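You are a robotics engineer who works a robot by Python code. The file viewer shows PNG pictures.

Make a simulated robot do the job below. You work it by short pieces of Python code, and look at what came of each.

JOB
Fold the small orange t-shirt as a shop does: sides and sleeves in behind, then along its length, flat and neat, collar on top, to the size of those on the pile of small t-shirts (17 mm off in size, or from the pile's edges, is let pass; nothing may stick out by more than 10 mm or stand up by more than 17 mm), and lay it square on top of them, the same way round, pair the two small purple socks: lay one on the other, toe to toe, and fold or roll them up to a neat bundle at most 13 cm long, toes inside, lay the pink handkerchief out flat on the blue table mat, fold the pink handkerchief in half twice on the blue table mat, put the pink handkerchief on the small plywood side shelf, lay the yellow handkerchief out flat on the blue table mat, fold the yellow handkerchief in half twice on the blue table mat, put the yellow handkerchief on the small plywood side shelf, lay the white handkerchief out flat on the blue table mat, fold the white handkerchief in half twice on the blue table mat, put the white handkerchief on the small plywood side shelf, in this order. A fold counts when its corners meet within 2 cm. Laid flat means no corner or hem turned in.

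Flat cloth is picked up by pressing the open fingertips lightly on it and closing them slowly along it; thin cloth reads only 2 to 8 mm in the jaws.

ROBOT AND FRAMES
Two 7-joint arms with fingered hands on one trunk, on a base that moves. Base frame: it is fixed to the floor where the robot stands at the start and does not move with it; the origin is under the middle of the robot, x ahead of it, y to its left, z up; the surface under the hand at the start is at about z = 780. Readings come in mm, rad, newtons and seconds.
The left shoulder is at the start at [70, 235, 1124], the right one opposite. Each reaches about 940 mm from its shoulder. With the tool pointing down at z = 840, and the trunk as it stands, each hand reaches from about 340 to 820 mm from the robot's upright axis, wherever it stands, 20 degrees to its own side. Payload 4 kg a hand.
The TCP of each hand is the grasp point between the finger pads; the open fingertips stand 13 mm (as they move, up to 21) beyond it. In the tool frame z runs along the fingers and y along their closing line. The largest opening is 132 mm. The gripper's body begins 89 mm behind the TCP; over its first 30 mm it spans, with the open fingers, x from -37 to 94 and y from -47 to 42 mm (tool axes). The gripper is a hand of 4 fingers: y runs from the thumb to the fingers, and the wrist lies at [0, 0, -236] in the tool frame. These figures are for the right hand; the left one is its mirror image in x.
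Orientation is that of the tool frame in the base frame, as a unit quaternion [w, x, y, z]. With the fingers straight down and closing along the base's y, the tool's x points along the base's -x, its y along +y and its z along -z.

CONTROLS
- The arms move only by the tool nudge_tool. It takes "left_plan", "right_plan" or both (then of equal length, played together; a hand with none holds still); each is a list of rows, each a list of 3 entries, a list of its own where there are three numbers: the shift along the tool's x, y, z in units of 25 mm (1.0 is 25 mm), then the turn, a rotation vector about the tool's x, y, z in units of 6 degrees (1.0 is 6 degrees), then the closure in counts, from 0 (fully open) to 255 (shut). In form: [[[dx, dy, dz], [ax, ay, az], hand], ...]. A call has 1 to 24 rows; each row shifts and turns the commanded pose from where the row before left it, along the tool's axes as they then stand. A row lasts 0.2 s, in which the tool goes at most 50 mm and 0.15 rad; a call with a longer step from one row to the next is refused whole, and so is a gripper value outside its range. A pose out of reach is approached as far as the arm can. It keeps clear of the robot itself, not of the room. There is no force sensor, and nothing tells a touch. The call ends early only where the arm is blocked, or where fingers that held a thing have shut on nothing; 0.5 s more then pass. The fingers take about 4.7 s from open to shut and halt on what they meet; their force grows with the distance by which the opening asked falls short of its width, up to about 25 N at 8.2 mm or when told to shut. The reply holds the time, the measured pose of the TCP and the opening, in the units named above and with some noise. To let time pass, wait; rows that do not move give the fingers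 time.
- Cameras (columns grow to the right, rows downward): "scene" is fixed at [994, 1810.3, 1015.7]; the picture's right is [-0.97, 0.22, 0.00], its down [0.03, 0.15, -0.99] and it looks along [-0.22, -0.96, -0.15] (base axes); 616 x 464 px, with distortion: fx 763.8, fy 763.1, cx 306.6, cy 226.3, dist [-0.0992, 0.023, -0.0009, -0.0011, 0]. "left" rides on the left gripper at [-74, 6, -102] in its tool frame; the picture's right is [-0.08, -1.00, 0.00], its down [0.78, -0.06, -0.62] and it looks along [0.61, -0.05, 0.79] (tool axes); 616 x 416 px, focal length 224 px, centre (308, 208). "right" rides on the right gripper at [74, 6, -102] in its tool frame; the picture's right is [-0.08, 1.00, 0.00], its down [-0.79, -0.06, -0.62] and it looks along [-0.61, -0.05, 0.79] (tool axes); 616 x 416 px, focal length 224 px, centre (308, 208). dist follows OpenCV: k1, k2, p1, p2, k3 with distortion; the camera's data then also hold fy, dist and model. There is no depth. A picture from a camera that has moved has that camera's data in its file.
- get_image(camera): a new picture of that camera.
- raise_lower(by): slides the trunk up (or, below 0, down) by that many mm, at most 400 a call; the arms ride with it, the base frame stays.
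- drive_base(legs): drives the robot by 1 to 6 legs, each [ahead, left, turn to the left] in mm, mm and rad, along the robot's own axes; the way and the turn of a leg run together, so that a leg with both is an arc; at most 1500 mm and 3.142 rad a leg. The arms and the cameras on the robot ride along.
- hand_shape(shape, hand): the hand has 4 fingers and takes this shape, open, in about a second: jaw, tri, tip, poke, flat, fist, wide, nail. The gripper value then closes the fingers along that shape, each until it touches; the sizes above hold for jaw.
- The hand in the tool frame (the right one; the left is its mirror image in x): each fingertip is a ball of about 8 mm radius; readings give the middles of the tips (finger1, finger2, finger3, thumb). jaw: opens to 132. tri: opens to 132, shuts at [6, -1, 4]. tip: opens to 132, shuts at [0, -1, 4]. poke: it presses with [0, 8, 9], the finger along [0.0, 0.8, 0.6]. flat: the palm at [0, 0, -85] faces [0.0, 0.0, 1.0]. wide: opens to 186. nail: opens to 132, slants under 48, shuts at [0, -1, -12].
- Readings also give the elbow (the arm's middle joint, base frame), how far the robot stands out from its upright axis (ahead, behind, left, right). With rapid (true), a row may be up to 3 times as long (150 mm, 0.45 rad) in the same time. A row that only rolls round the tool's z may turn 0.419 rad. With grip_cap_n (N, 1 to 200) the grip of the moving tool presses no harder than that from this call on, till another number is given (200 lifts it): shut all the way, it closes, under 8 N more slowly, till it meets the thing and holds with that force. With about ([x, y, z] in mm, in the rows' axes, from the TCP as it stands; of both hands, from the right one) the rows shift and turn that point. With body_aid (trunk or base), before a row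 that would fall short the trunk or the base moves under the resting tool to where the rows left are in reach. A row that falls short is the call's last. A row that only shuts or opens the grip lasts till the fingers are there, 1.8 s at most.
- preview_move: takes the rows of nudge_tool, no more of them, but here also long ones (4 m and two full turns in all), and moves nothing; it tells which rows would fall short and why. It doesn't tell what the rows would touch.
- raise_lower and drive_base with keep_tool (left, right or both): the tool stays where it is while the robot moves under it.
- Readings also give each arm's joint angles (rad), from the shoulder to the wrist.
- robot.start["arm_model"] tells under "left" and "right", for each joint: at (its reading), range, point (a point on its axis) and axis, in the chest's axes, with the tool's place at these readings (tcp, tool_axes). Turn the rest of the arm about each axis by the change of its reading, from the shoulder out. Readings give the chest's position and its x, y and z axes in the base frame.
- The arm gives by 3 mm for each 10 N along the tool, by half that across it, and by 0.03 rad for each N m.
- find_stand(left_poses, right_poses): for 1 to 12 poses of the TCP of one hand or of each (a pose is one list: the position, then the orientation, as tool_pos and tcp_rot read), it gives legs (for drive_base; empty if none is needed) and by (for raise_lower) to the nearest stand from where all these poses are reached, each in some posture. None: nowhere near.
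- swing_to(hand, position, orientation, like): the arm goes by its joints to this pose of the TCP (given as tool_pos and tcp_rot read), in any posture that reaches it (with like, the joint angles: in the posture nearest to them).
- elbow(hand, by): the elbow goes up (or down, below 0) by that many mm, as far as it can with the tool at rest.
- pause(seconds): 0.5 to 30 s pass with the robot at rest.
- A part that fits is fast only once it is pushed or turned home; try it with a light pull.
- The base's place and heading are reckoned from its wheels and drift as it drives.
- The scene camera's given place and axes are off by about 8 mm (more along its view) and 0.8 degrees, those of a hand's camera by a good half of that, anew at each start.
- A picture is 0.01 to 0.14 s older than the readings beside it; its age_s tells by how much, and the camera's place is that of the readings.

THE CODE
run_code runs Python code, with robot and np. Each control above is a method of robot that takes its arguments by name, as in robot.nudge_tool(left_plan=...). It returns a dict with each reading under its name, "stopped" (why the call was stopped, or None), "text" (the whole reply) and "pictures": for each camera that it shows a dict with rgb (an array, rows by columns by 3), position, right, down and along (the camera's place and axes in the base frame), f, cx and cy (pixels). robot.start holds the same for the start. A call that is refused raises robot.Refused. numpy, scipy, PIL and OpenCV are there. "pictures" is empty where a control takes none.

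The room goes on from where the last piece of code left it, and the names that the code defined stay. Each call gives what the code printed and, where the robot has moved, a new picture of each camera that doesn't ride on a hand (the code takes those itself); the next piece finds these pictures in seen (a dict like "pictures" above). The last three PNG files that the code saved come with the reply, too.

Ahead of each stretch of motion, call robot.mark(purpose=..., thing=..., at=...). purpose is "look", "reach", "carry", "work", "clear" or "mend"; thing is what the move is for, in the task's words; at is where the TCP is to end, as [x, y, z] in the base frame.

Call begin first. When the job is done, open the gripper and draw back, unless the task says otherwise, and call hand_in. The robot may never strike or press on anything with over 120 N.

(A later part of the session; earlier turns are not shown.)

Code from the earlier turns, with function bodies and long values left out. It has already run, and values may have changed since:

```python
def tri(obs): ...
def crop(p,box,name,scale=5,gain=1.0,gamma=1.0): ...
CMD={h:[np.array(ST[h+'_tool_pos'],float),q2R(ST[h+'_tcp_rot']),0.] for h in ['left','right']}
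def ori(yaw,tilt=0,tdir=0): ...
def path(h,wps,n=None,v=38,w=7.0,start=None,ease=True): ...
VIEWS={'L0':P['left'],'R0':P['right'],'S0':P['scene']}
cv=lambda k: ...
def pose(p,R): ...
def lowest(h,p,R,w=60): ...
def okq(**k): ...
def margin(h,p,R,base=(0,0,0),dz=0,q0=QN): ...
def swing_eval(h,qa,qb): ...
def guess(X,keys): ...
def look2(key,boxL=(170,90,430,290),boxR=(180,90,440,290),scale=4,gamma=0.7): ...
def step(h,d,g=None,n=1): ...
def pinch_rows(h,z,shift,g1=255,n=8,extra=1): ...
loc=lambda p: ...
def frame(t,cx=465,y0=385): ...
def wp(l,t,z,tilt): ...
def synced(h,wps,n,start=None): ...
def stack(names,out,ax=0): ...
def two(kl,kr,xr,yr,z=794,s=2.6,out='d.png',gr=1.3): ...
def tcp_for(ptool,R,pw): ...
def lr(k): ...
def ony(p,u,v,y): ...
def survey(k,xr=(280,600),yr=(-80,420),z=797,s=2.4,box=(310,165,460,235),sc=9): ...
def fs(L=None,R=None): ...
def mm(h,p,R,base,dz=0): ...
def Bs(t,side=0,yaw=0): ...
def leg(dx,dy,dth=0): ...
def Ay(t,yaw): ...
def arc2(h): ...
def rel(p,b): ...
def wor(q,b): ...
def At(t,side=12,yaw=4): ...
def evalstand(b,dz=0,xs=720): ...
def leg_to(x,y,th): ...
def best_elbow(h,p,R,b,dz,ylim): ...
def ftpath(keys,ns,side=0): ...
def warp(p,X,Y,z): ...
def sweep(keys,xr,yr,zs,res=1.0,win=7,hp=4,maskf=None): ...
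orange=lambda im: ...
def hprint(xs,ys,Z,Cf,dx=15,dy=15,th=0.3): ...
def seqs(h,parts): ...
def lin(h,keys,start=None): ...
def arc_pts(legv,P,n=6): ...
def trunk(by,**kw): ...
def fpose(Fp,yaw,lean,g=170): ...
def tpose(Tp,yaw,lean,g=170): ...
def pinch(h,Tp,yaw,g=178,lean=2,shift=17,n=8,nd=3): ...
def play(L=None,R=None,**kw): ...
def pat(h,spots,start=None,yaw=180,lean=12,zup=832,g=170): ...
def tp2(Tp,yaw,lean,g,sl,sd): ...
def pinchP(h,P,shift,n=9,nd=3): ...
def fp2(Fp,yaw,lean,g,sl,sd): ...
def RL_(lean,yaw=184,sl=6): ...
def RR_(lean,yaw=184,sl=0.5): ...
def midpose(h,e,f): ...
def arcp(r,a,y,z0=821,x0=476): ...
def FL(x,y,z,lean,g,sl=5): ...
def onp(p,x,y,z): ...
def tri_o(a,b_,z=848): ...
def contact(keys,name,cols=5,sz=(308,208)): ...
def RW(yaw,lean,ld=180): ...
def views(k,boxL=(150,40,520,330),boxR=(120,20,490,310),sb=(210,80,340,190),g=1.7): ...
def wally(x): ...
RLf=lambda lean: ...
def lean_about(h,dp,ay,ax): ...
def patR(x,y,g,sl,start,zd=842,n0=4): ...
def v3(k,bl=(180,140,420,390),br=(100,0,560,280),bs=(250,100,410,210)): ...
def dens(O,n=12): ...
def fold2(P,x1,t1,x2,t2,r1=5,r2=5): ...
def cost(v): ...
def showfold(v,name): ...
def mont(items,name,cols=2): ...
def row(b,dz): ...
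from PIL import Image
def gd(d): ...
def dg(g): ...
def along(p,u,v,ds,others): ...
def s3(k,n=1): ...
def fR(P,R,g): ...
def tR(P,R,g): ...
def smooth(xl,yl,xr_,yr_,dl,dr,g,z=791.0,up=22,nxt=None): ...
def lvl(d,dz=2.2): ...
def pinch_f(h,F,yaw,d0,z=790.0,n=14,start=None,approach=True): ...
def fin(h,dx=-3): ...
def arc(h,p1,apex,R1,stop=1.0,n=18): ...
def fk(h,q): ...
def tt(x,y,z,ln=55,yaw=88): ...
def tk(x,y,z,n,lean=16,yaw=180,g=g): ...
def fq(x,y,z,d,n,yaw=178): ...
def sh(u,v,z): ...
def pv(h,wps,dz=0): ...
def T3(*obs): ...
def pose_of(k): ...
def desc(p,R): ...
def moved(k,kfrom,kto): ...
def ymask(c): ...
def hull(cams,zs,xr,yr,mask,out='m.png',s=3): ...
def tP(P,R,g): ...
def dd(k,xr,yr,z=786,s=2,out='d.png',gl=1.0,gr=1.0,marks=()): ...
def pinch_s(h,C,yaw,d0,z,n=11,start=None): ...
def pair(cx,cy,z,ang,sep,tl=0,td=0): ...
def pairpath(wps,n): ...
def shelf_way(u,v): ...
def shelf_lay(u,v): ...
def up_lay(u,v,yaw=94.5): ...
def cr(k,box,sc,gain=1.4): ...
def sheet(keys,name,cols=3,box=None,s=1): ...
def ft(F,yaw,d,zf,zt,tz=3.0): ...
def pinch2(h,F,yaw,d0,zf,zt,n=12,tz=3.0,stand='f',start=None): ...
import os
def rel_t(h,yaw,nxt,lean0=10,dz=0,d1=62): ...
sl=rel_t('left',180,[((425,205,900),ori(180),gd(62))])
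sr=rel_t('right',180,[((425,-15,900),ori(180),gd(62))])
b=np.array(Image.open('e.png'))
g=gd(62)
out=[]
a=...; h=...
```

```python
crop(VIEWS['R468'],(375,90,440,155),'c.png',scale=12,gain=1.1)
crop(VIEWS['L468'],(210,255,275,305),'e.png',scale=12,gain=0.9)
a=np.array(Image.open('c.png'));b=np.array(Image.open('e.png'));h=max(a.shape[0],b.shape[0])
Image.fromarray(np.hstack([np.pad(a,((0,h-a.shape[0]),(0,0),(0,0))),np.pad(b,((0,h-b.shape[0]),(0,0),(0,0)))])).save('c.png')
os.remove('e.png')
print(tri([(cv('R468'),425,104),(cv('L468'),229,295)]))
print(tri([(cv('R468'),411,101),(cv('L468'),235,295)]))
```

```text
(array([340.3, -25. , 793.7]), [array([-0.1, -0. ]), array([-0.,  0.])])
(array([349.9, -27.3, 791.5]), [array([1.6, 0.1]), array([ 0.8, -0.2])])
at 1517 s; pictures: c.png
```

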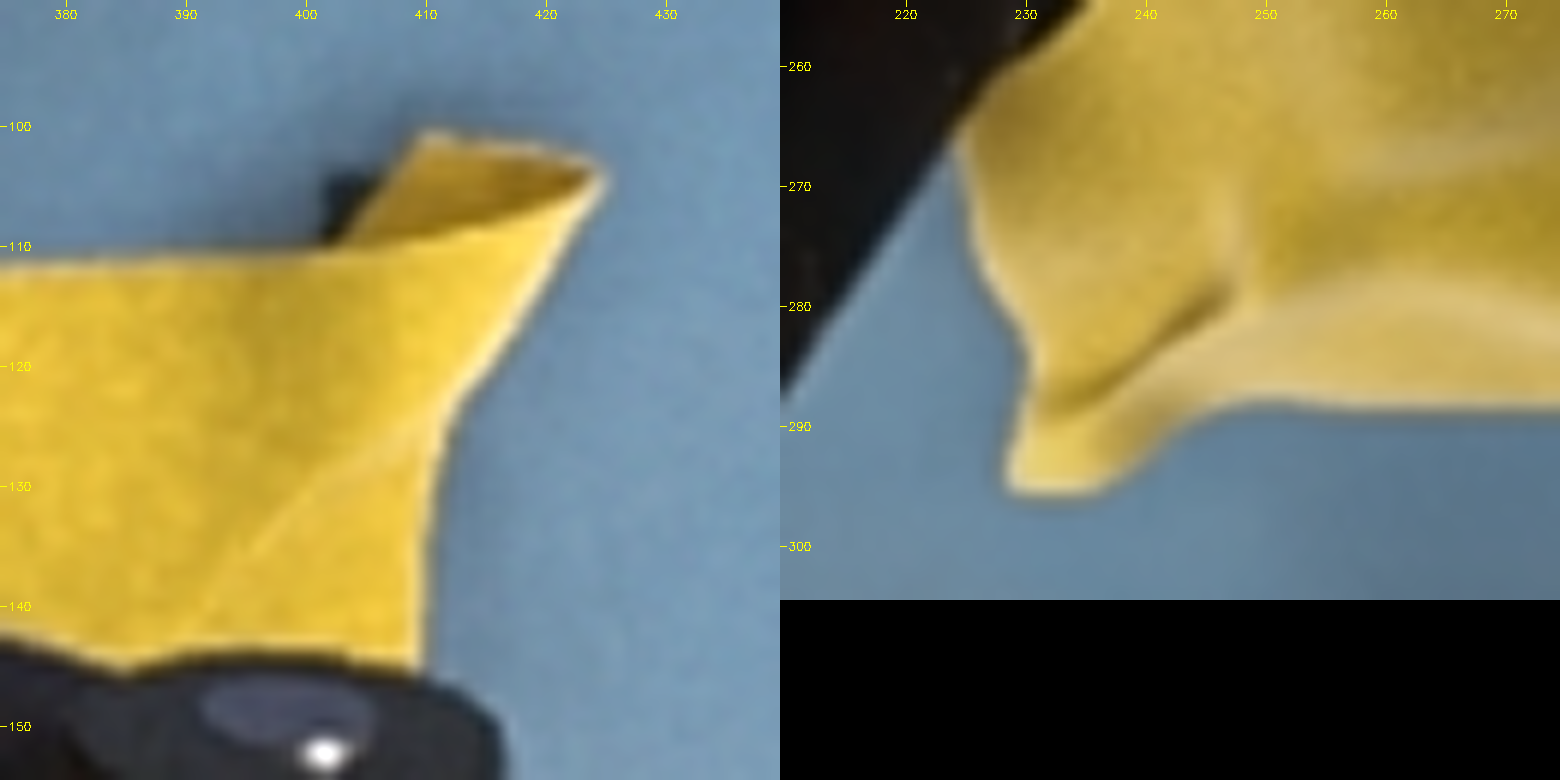

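```python
dd('437',(320,660),(-100,290),z=786,s=2,out='a.png'); dd('441',(320,560),(-100,290),z=786,s=2,out='b.png')
for k in ('438','440'):
    for hh in 'LR':
        c=VIEWS[hh+k]; 
        try: print(hh+k,pose_of(hh+k))
        except Exception as e: print(e); break
```

```text
L438 (array([472.3, 185.3, 795.8]), Rotation.from_matrix(array([[-0.1, -1. , -0.1],
                            [-1. ,  0.1,  0. ],
                            [-0. ,  0.1, -1. ]])))
R438 (array([449.5, -26.1, 795.8]), Rotation.from_matrix(array([[-0.1, -1. , -0.1],
                            [-1. ,  0.1,  0. ],
                            [-0. ,  0.1, -1. ]])))
L440 (array([377.4, 174.4, 802.3]), Rotation.from_matrix(array([[-0., -1., -0.],
                            [-1.,  0., -0.],
                            [ 0.,  0., -1.]])))
R440 (array([376.7, -39. , 802.3]), Rotation.from_matrix(array([[ 0., -1., -0.],
                            [-1., -0.,  0.],
                            [-0.,  0., -1.]])))
at 1517 s; pictures: a.png, b.png
```

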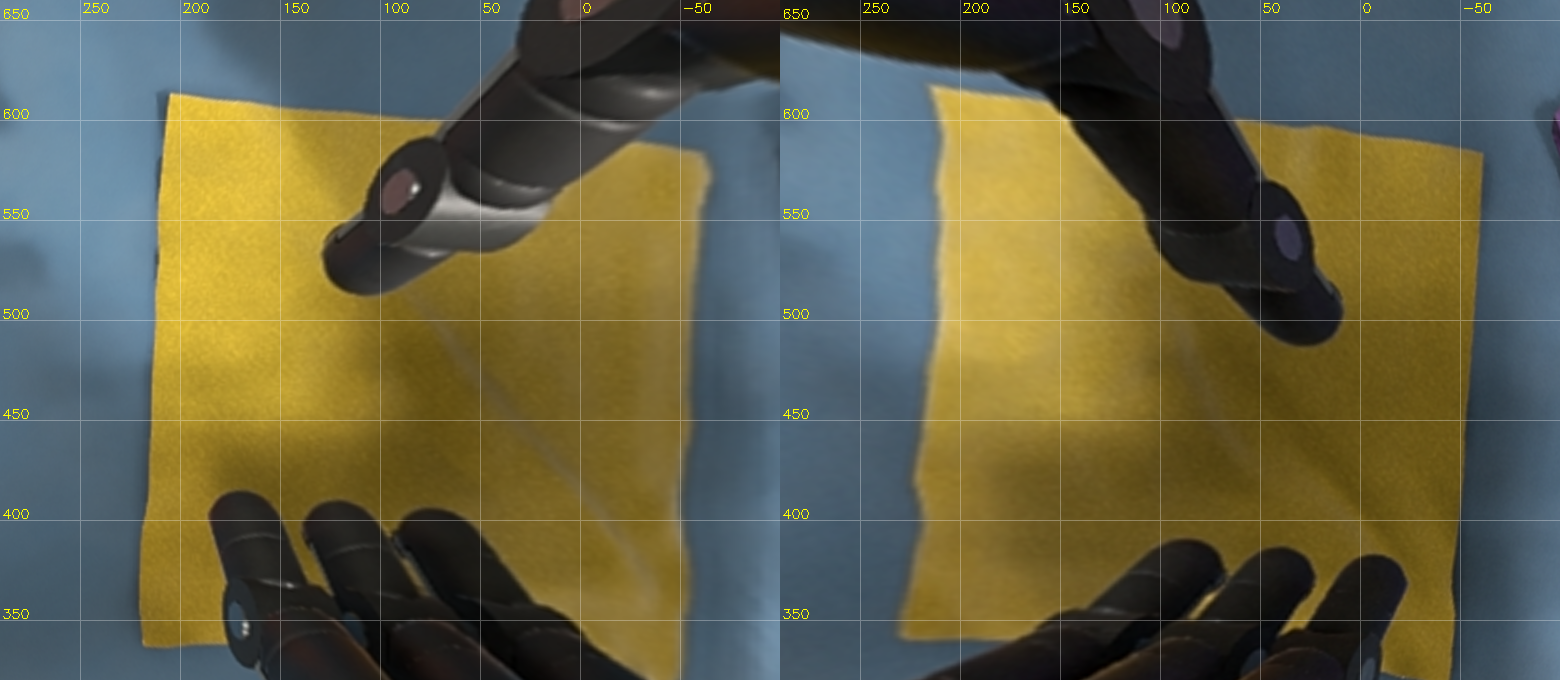

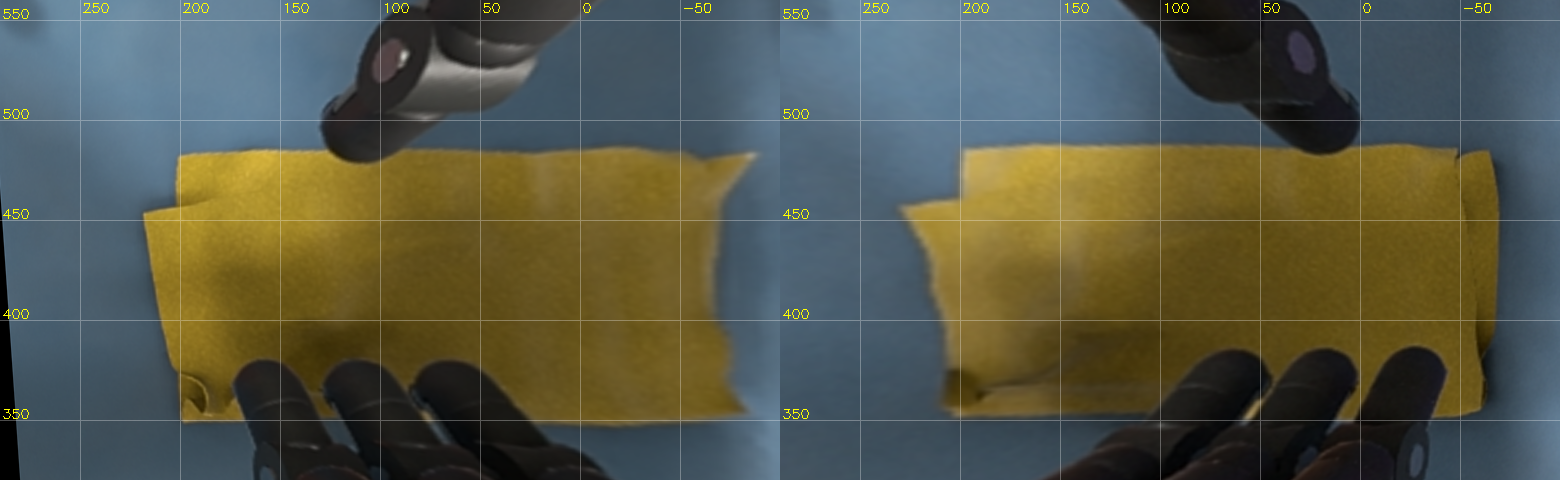

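```python
sl=pinch_s('left',(448,220),183.4,53,789.6,n=10); sr=pinch_s('right',(460.5,11),183.4,53,790.0,n=10)
robot.mark(purpose='reach',thing='yellow handkerchief',at=[454,115,795])
play(L=sl,R=sr,grip_cap_n=10)
W=[pair(454.5,115,815,93.4,209.5),pair(460,108,880,92,210),pair(485,95,935,90,211)]
sl,sr=pairpath(W,9)
robot.mark(purpose='work',thing='yellow handkerchief',at=[378,90,803])
play(L=sl,R=sr); s3('469',1); lr('469'); crop(VIEWS['S469'],(290,120,400,230),'c.png',scale=7,gain=1.4)
```

```text
left pos [446.1 222.2 795.8] err [-1.5  2.2  1.8] rot err deg [ 0.1  0.1 -0.1] w 4.5 g 255.0 
   q [1.388, 0.534, -2.103, 1.653, -0.984, -0.155, -0.445] elbow [354.9, 429.0, 1278.0] 
   tips [[-22.6, 7.6, 4.4], [0.5, 10.9, 4.9], [23.0, 6.2, 3.2], [0.2, -6.3, 1.0]]
right pos [458.8  11.6 795.8] err [-1.3  0.6  1.4] rot err deg [0.3 0.1 0.2] w 4.2 g 255.0 
   q [1.377, 0.148, -2.096, 1.456, -1.012, -0.072, -0.276] elbow [409.8, -219.0, 1268.1] 
   tips [[22.1, 5.3, 3.0], [1.0, 10.0, 4.5], [-23.2, 5.0, 3.0], [0.9, -5.7, 1.2]]
t 1523.0 base [-7.7, 25.6, 0.033] chest [11.0, 28.4, 1351.2] stopped None
left pos [483.7 202.2 934.9] err [-1.3  1.7 -0.1] rot err deg [0.  0.2 0.2] w 4.2 g 255 
   q [1.667, 0.562, -2.014, 1.855, -1.169, -0.04, -0.335] elbow [357.8, 437.1, 1365.0] 
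   tips [[-23.4, 5.9, 2.8], [0.5, 10.9, 4.9], [22.7, 3.9, 3.5], [0.2, -6.3, 1.0]]
right pos [484.2 -10.1 935.1] err [-0.8  0.4  0.1] rot err deg [0.2 0.2 0. ] w 1.8 g 255 
   q [1.642, 0.297, -1.972, 1.758, -1.18, -0.012, -0.091] elbow [414.1, -268.0, 1360.9] 
   tips [[22.3, 3.0, 3.0], [1.0, 10.0, 4.5], [-22.9, 3.8, 3.0], [0.3, -5.7, 0.8]]
t 1525.5 base [-7.8, 25.6, 0.033] chest [12.5, 28.2, 1350.2] stopped None
at 1527 s; pictures: scene, lr.png, c.png
```

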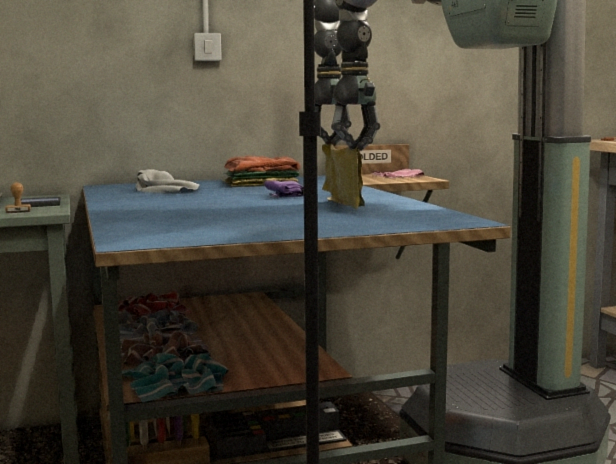

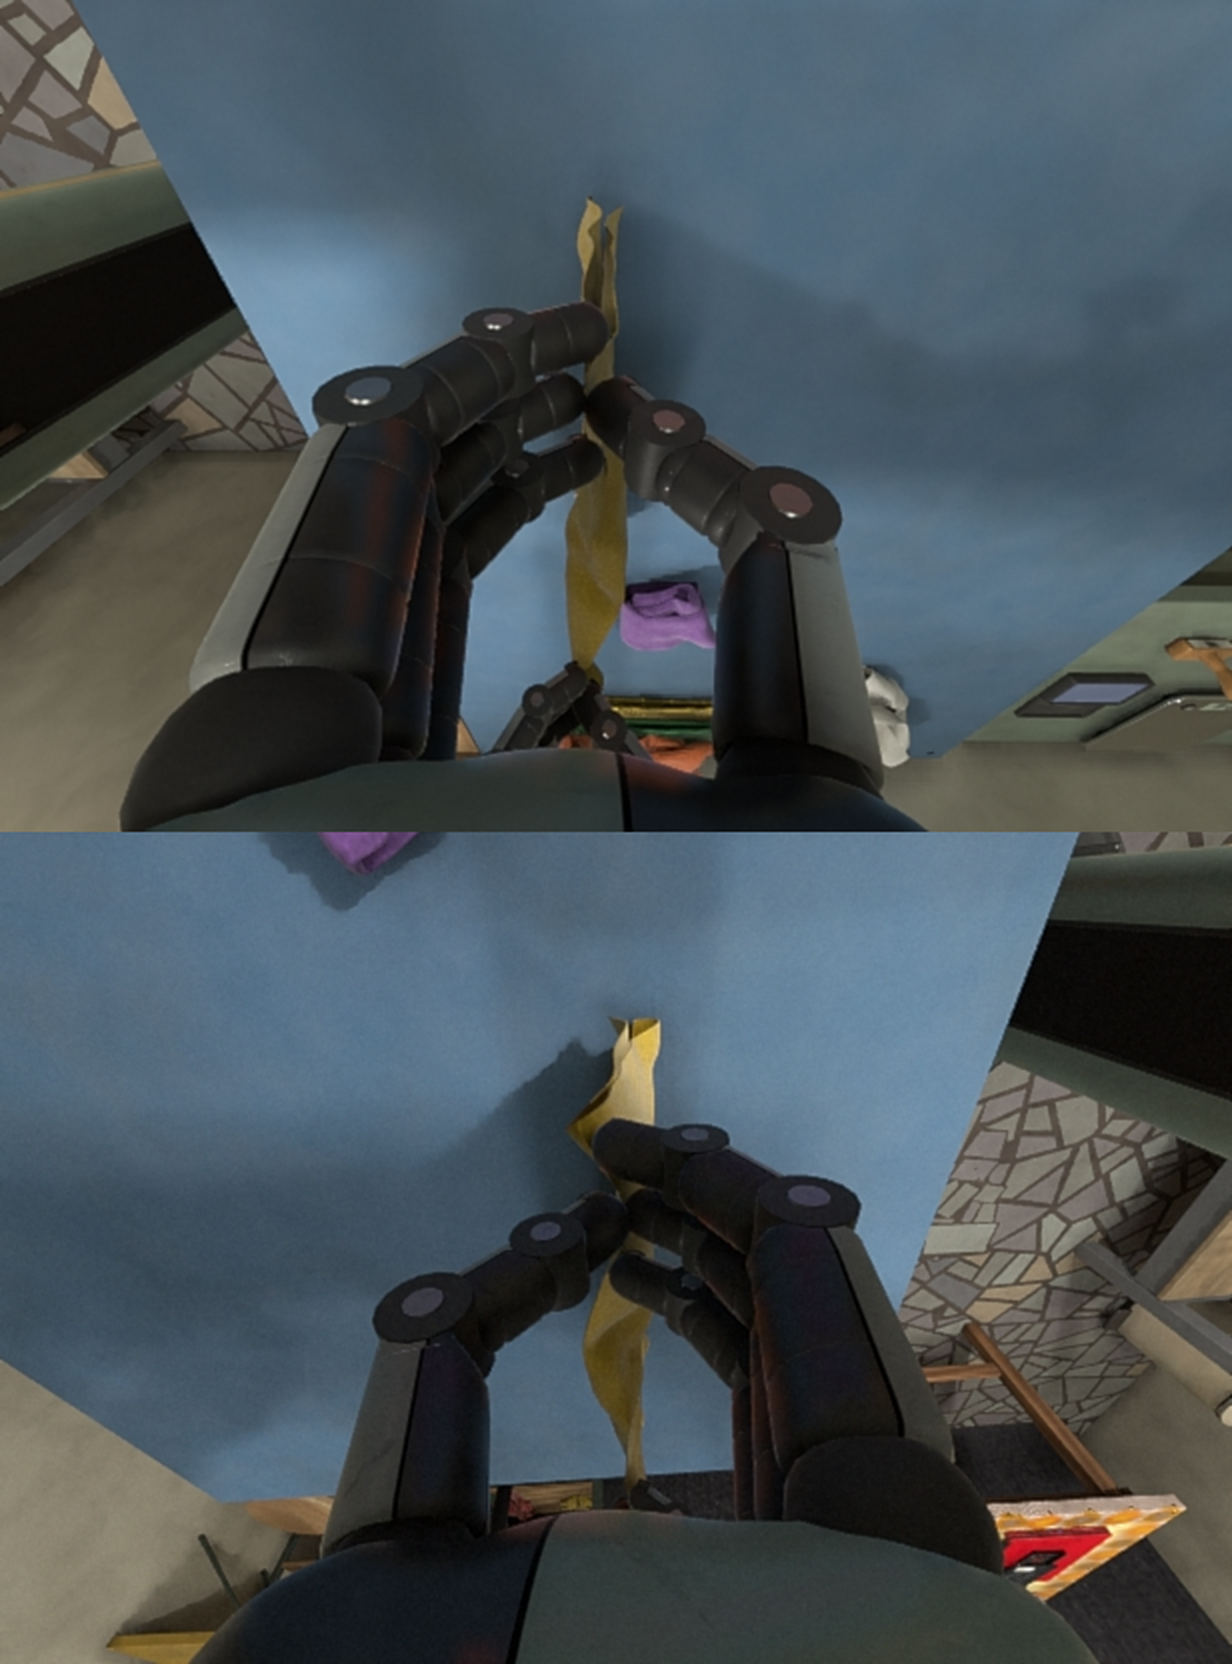

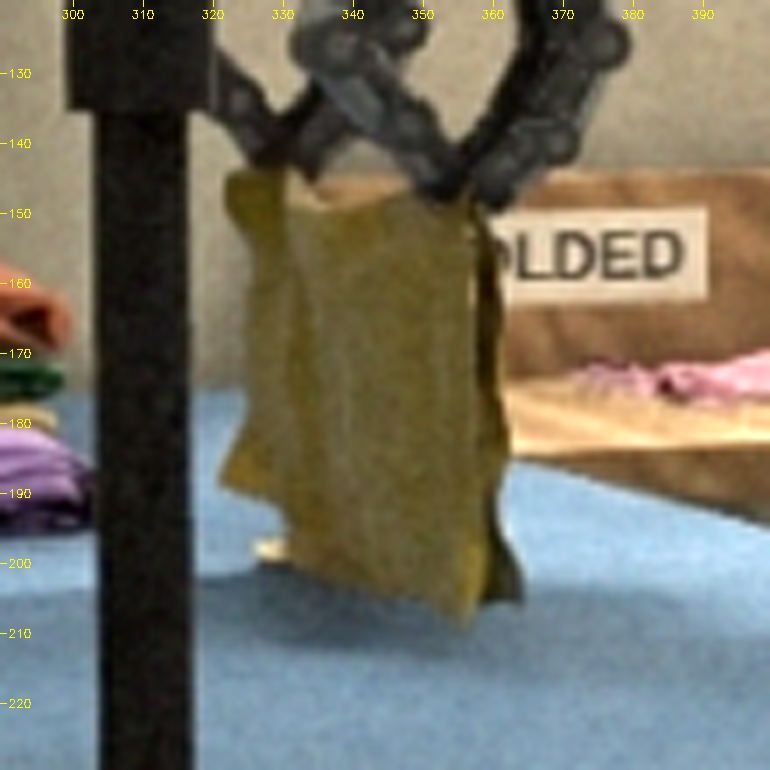

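```python
W=[pair(481,92,908,90,211,6,0),pair(452,88,866,90,211,16,0),pair(412,84,826,90,211,20,0),pair(378,82,803,90,211,14,0)]
sl,sr=pairpath(W,11)
play(L=sl,R=sr,quiet=True)
sl=rel_t('left',180,[((420,190,885),ori(180),gd(62))],lean0=14,dz=2); sr=rel_t('right',180,[((420,-25,885),ori(180),gd(62))],lean0=14,dz=2)
robot.mark(purpose='clear',thing='yellow handkerchief',at=[420,82,885])
play(L=sl,R=sr); s3('470',1); lr('470'); dd('470',(320,540),(-90,260),z=786,s=2.5)
```

```text
['stopped in row 8 (right hand): the held thing left the tool; the commanded pose is now the measured one']
STOPPED stopped in row 8 (right hand): the held thing left the tool; the commanded pose is now the measured one
left pos [413.8 192.5 828.1] err [35.8  5.  25.1] rot err deg [ 0.2 -5.4  0. ] w 4.2 g 255 
   q [1.391, 0.574, -2.187, 2.07, -0.89, -0.801, -0.257] elbow [347.1, 442.0, 1276.9] 
   tips [[-23.4, 5.9, 2.8], [0.5, 10.9, 4.9], [22.7, 3.9, 3.5], [0.2, -6.3, 1.0]]
right pos [413.8 -21.4 828.5] err [35.8  2.1 25.5] rot err deg [ 0.2 -5.   0.3] w 0.0 g 255 
   q [1.417, 0.22, -2.19, 1.963, -1.063, -0.719, 0.173] elbow [410.9, -245.1, 1278.9] 
   tips [[23.0, 4.4, 4.5], [-0.6, 8.2, 5.5], [-22.4, 5.7, 3.9], [0.0, -4.6, 2.1]]
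t 1529.3 base [-7.7, 25.6, 0.033] chest [11.5, 28.2, 1351.2] stopped stopped in row 8 (right hand): the held thing left the tool; the commanded pose is now the measured one
Traceback (most recent call last):
  File "code587", line 3, in <module>
    play(L=sl,R=sr,quiet=True)
    ~~~~^^^^^^^^^^^^^^^^^^^^^^
  File "code184", line 12, in play
    return _play0(L=O.get('left'),R=O.get('right'),**kw)
  File "code12", line 24, in play
    print('STOPPED',r['stopped']); status(seqs.keys()); sync(seqs.keys()); raise RuntimeError('stopped')
                                                                           ^^^^^^^^^^^^^^^^^^^^^^^^^^^^^
RuntimeError: stopped
at 1529 s; pictures: scene
```

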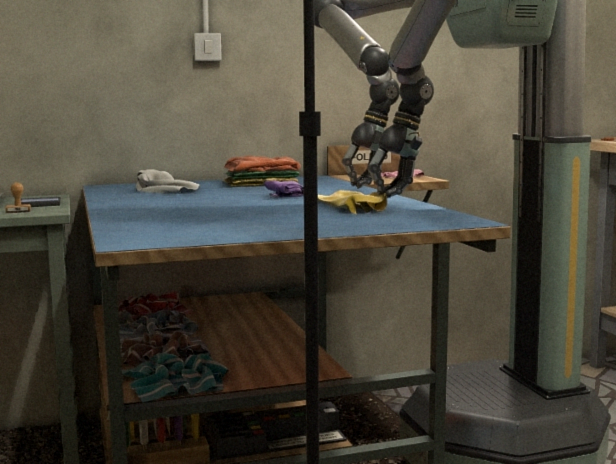

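```python
s3('470',1); lr('470'); dd('470',(320,580),(-90,260),z=786,s=2.5)
```

```text
at 1529 s; pictures: lr.png, d.png
```

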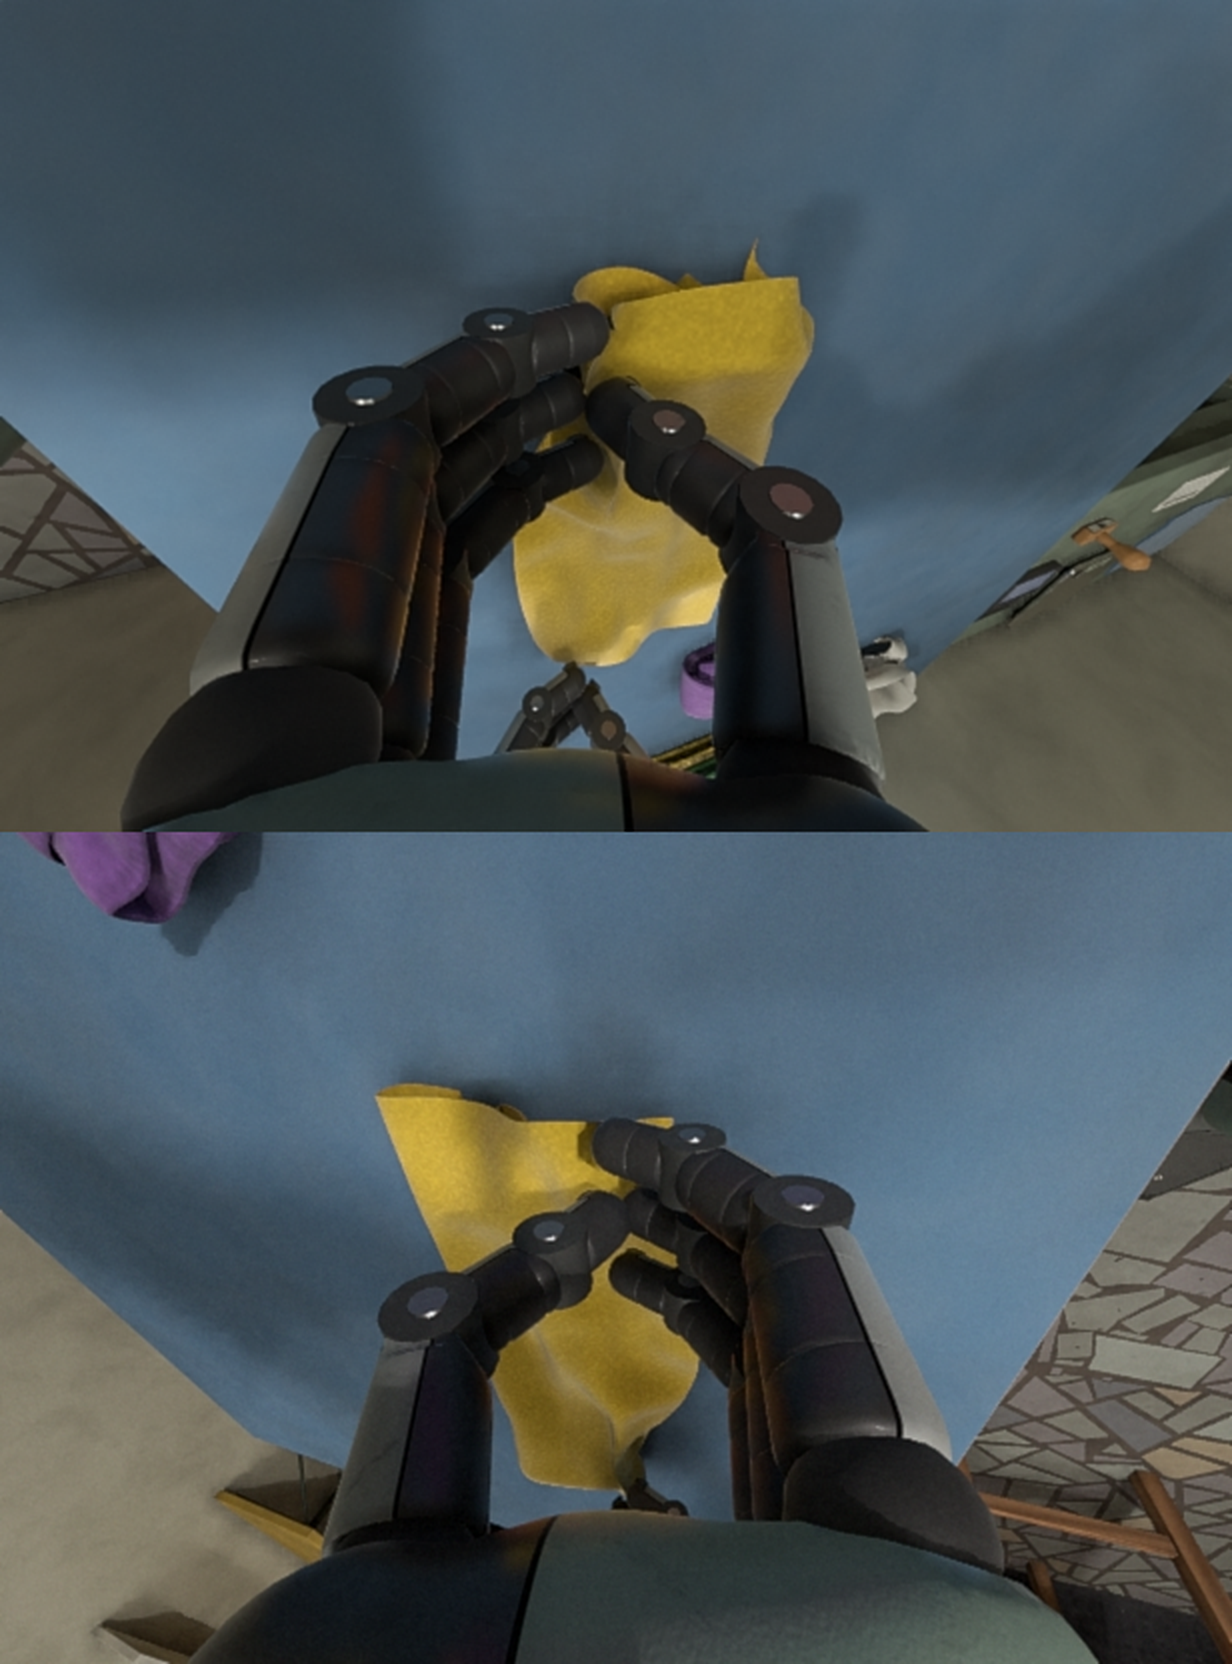

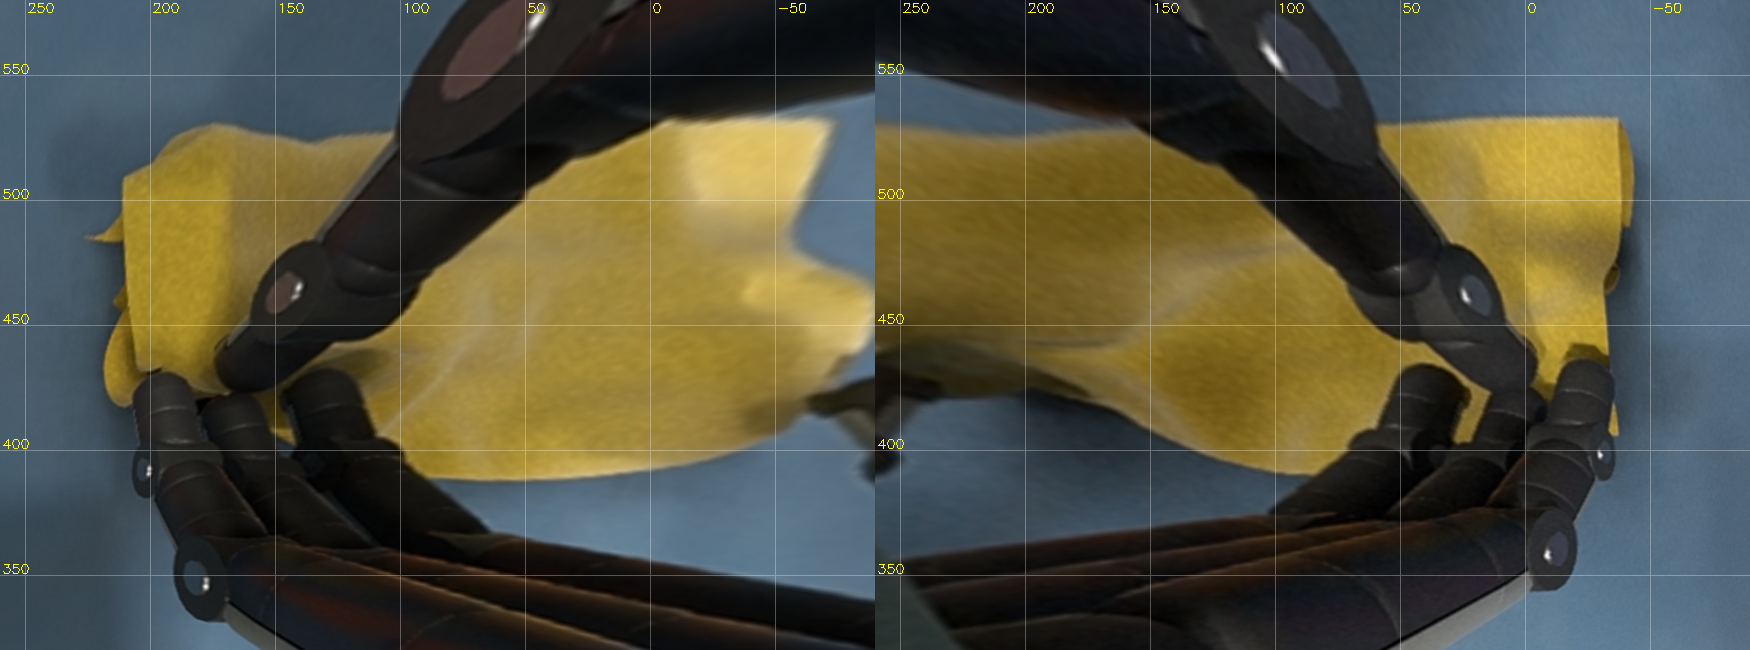

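```python
g=gd(66)
sr=path('right',[((412,-16,845),ori(180),g)],n=5)+[((412,-16,845),ori(180),g)]*3
robot.mark(purpose='mend',thing='yellow handkerchief',at=[412,-16,845])
play(R=sr); s3('471',1); lr('471'); dd('471',(340,580),(-90,260),z=788,s=2.5); crop(VIEWS['R471'],(170,90,380,330),'c.png',scale=5)
```

```text
right pos [412.1 -15.9 845.7] err [0.1 0.1 0.7] rot err deg [ 0.1 -0.1  0. ] w 47.6 g 162.27272727272728 
   q [1.466, 0.283, -2.075, 1.838, -1.072, -0.246, -0.016] elbow [410.8, -264.9, 1298.9] 
   tips [[23.8, 32.5, 6.4], [-0.1, 31.9, 5.3], [-23.0, 32.8, 4.8], [-0.2, -33.9, 4.3]]
t 1531.0 base [-7.8, 25.6, 0.033] chest [11.8, 28.3, 1351.1] stopped None
at 1531 s; pictures: scene, lr.png, d.png, c.png
```

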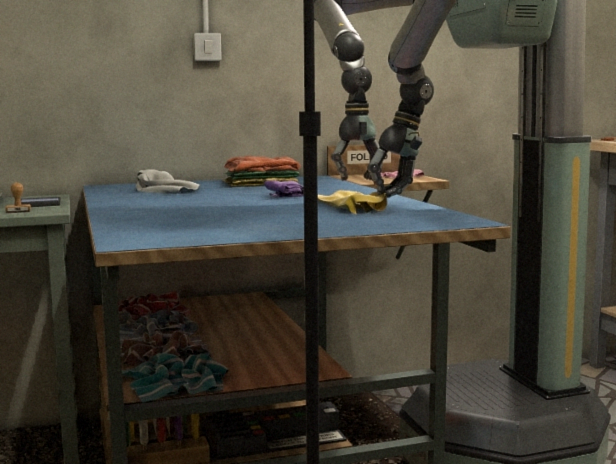

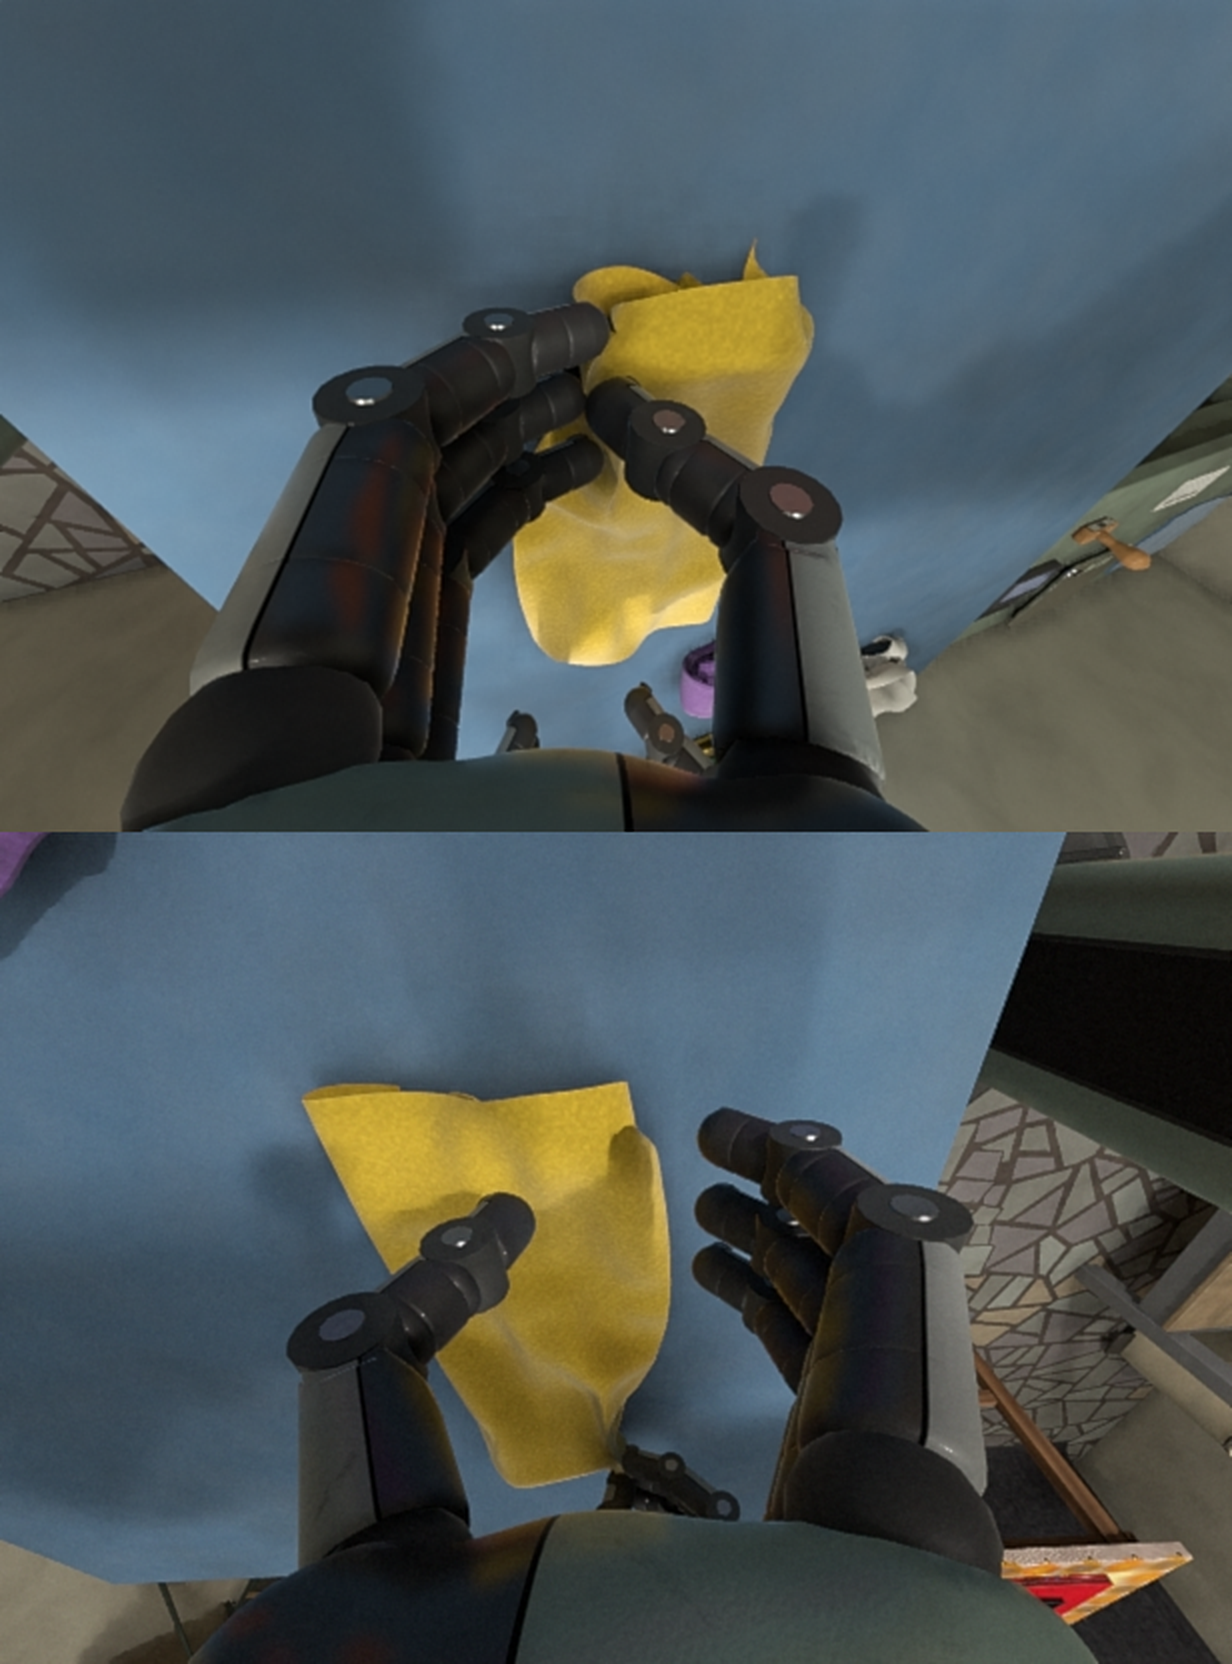

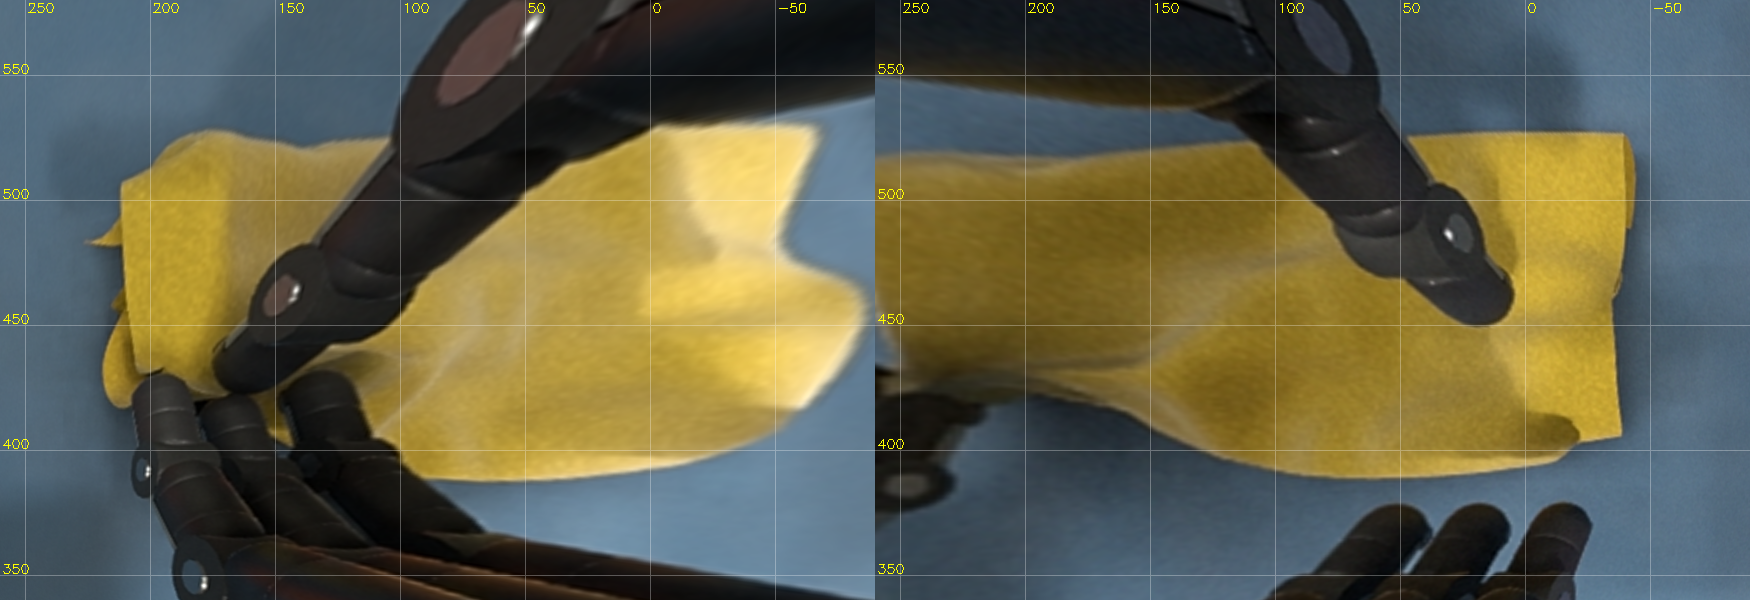

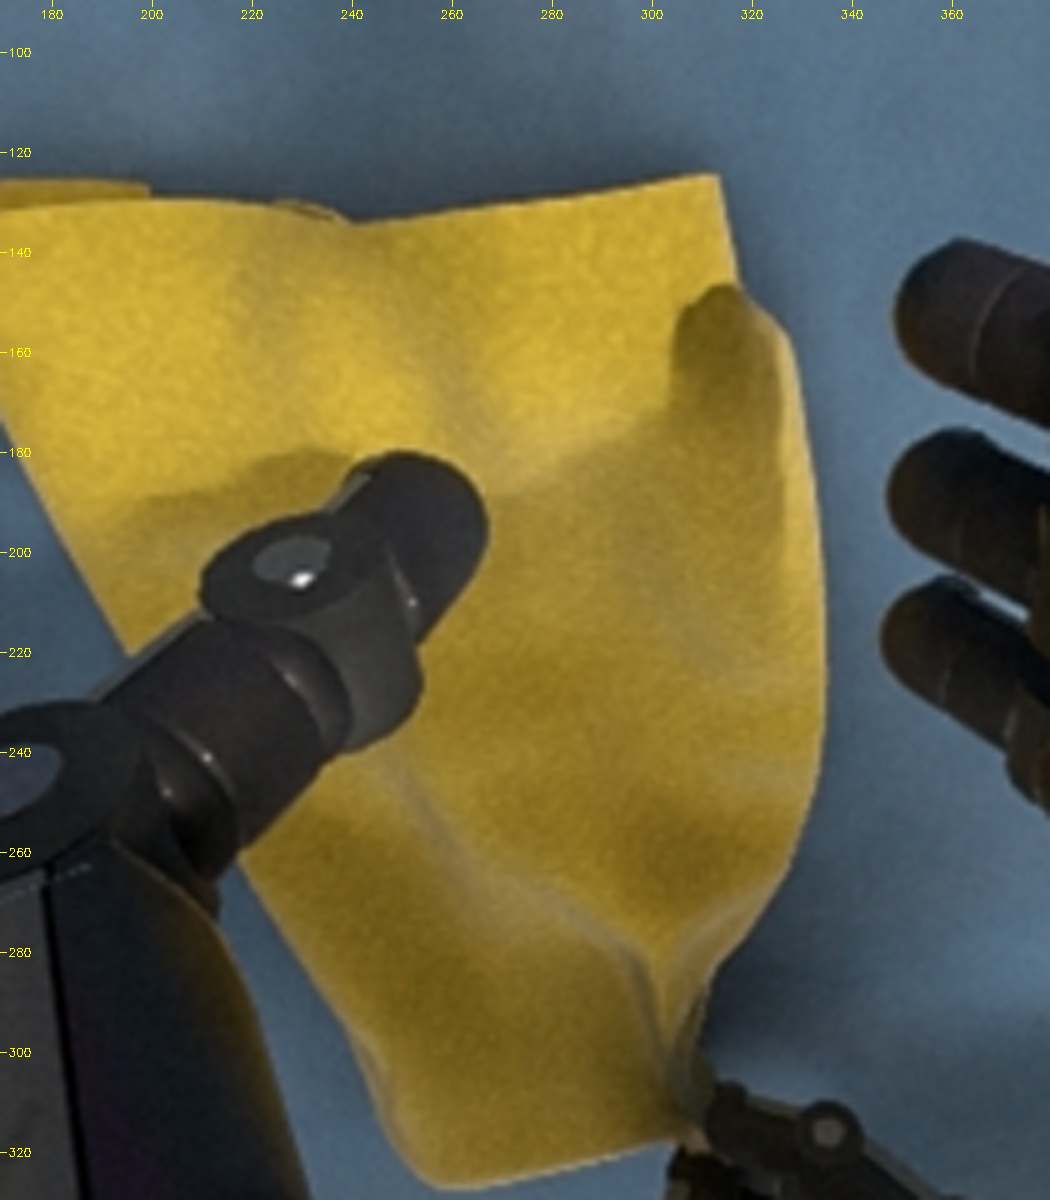

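```python
def pinch_m(h,C,yaw,d0,zf,zt,n=11,tz=3.0,start=None):
    e=np.array([np.cos(np.radians(yaw)),np.sin(np.radians(yaw))]); C=np.array(C[:2],float)
    K=lambda d,up=0: ft(C+e*d/2,yaw,d,zf+up,zt+up,tz)
    a=K(d0,22); s=path(h,[a],n=max(4,int(np.linalg.norm((start or CMD[h])[0]-a[0])/25)+2),start=start)
    keys=[K(d0,7)+(2,),K(d0)+(2,),K(d0)+(1,)]+[K(d0+(18-d0)*i/n)+(1,) for i in range(1,n+1)]
    keys.append(keys[-1][:3]+(3,))
    return s+lin(h,keys,start=a)
sr=pinch_m('right',(443,-11),180,63,790.8,790.8,n=12)
robot.mark(purpose='mend',thing='yellow handkerchief',at=[520,90,945])
play(R=sr,grip_cap_n=11)
sr=path('right',[((446,-11,830),ori(180),255),((470,-11,895),ori(180),255),((520,-12,948),ori(180),255)],n=10,w=1e3)
sl=path('left',[((425,192,842),ori(180,12,0),255),((466,192,897),ori(180,4,0),255),((520,192,948),ori(180),255)],n=10,w=1e3)
play(L=sl,R=sr); s3('472',1); lr('472'); crop(VIEWS['S472'],(280,110,390,220),'c.png',scale=7,gain=1.4)
```

```text
right pos [442.8 -10.9 795.8] err [0.1 0.1 0.7] rot err deg [ 0.2 -0.1  0.1] w 7.3 g 255.0 
   q [1.377, 0.222, -2.096, 1.553, -1.009, -0.117, -0.208] elbow [407.9, -244.8, 1267.9] 
   tips [[23.0, 9.3, 2.6], [-0.1, 11.7, 4.5], [-23.4, 7.3, 3.4], [0.2, -6.7, 0.7]]
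t 1536.2 base [-7.8, 25.6, 0.033] chest [11.7, 28.4, 1351.1] stopped None
left pos [520.6 191.1 948.9] err [ 0.6 -0.9  0.9] rot err deg [ 0.1 -0.1 -0.3] w 4.2 g 255 
   q [1.672, 0.501, -1.983, 1.724, -1.194, 0.017, -0.398] elbow [368.0, 417.0, 1370.9] 
   tips [[-23.4, 5.9, 2.8], [0.5, 10.9, 4.9], [22.7, 3.9, 3.5], [0.2, -6.3, 1.0]]
right pos [520.4 -12.2 949. ] err [ 0.4 -0.2  1. ] rot err deg [ 0.2 -0.   0.2] w 1.4 g 255 
   q [1.672, 0.276, -1.981, 1.646, -1.18, 0.058, -0.176] elbow [414.9, -261.0, 1373.1] 
   tips [[22.9, 5.4, 3.0], [0.0, 11.3, 6.0], [-23.0, 4.1, 3.6], [-0.1, -5.4, 1.4]]
t 1538.9 base [-7.8, 25.6, 0.033] chest [12.5, 28.1, 1351.8] stopped None
at 1539 s; pictures: scene, lr.png, c.png
```

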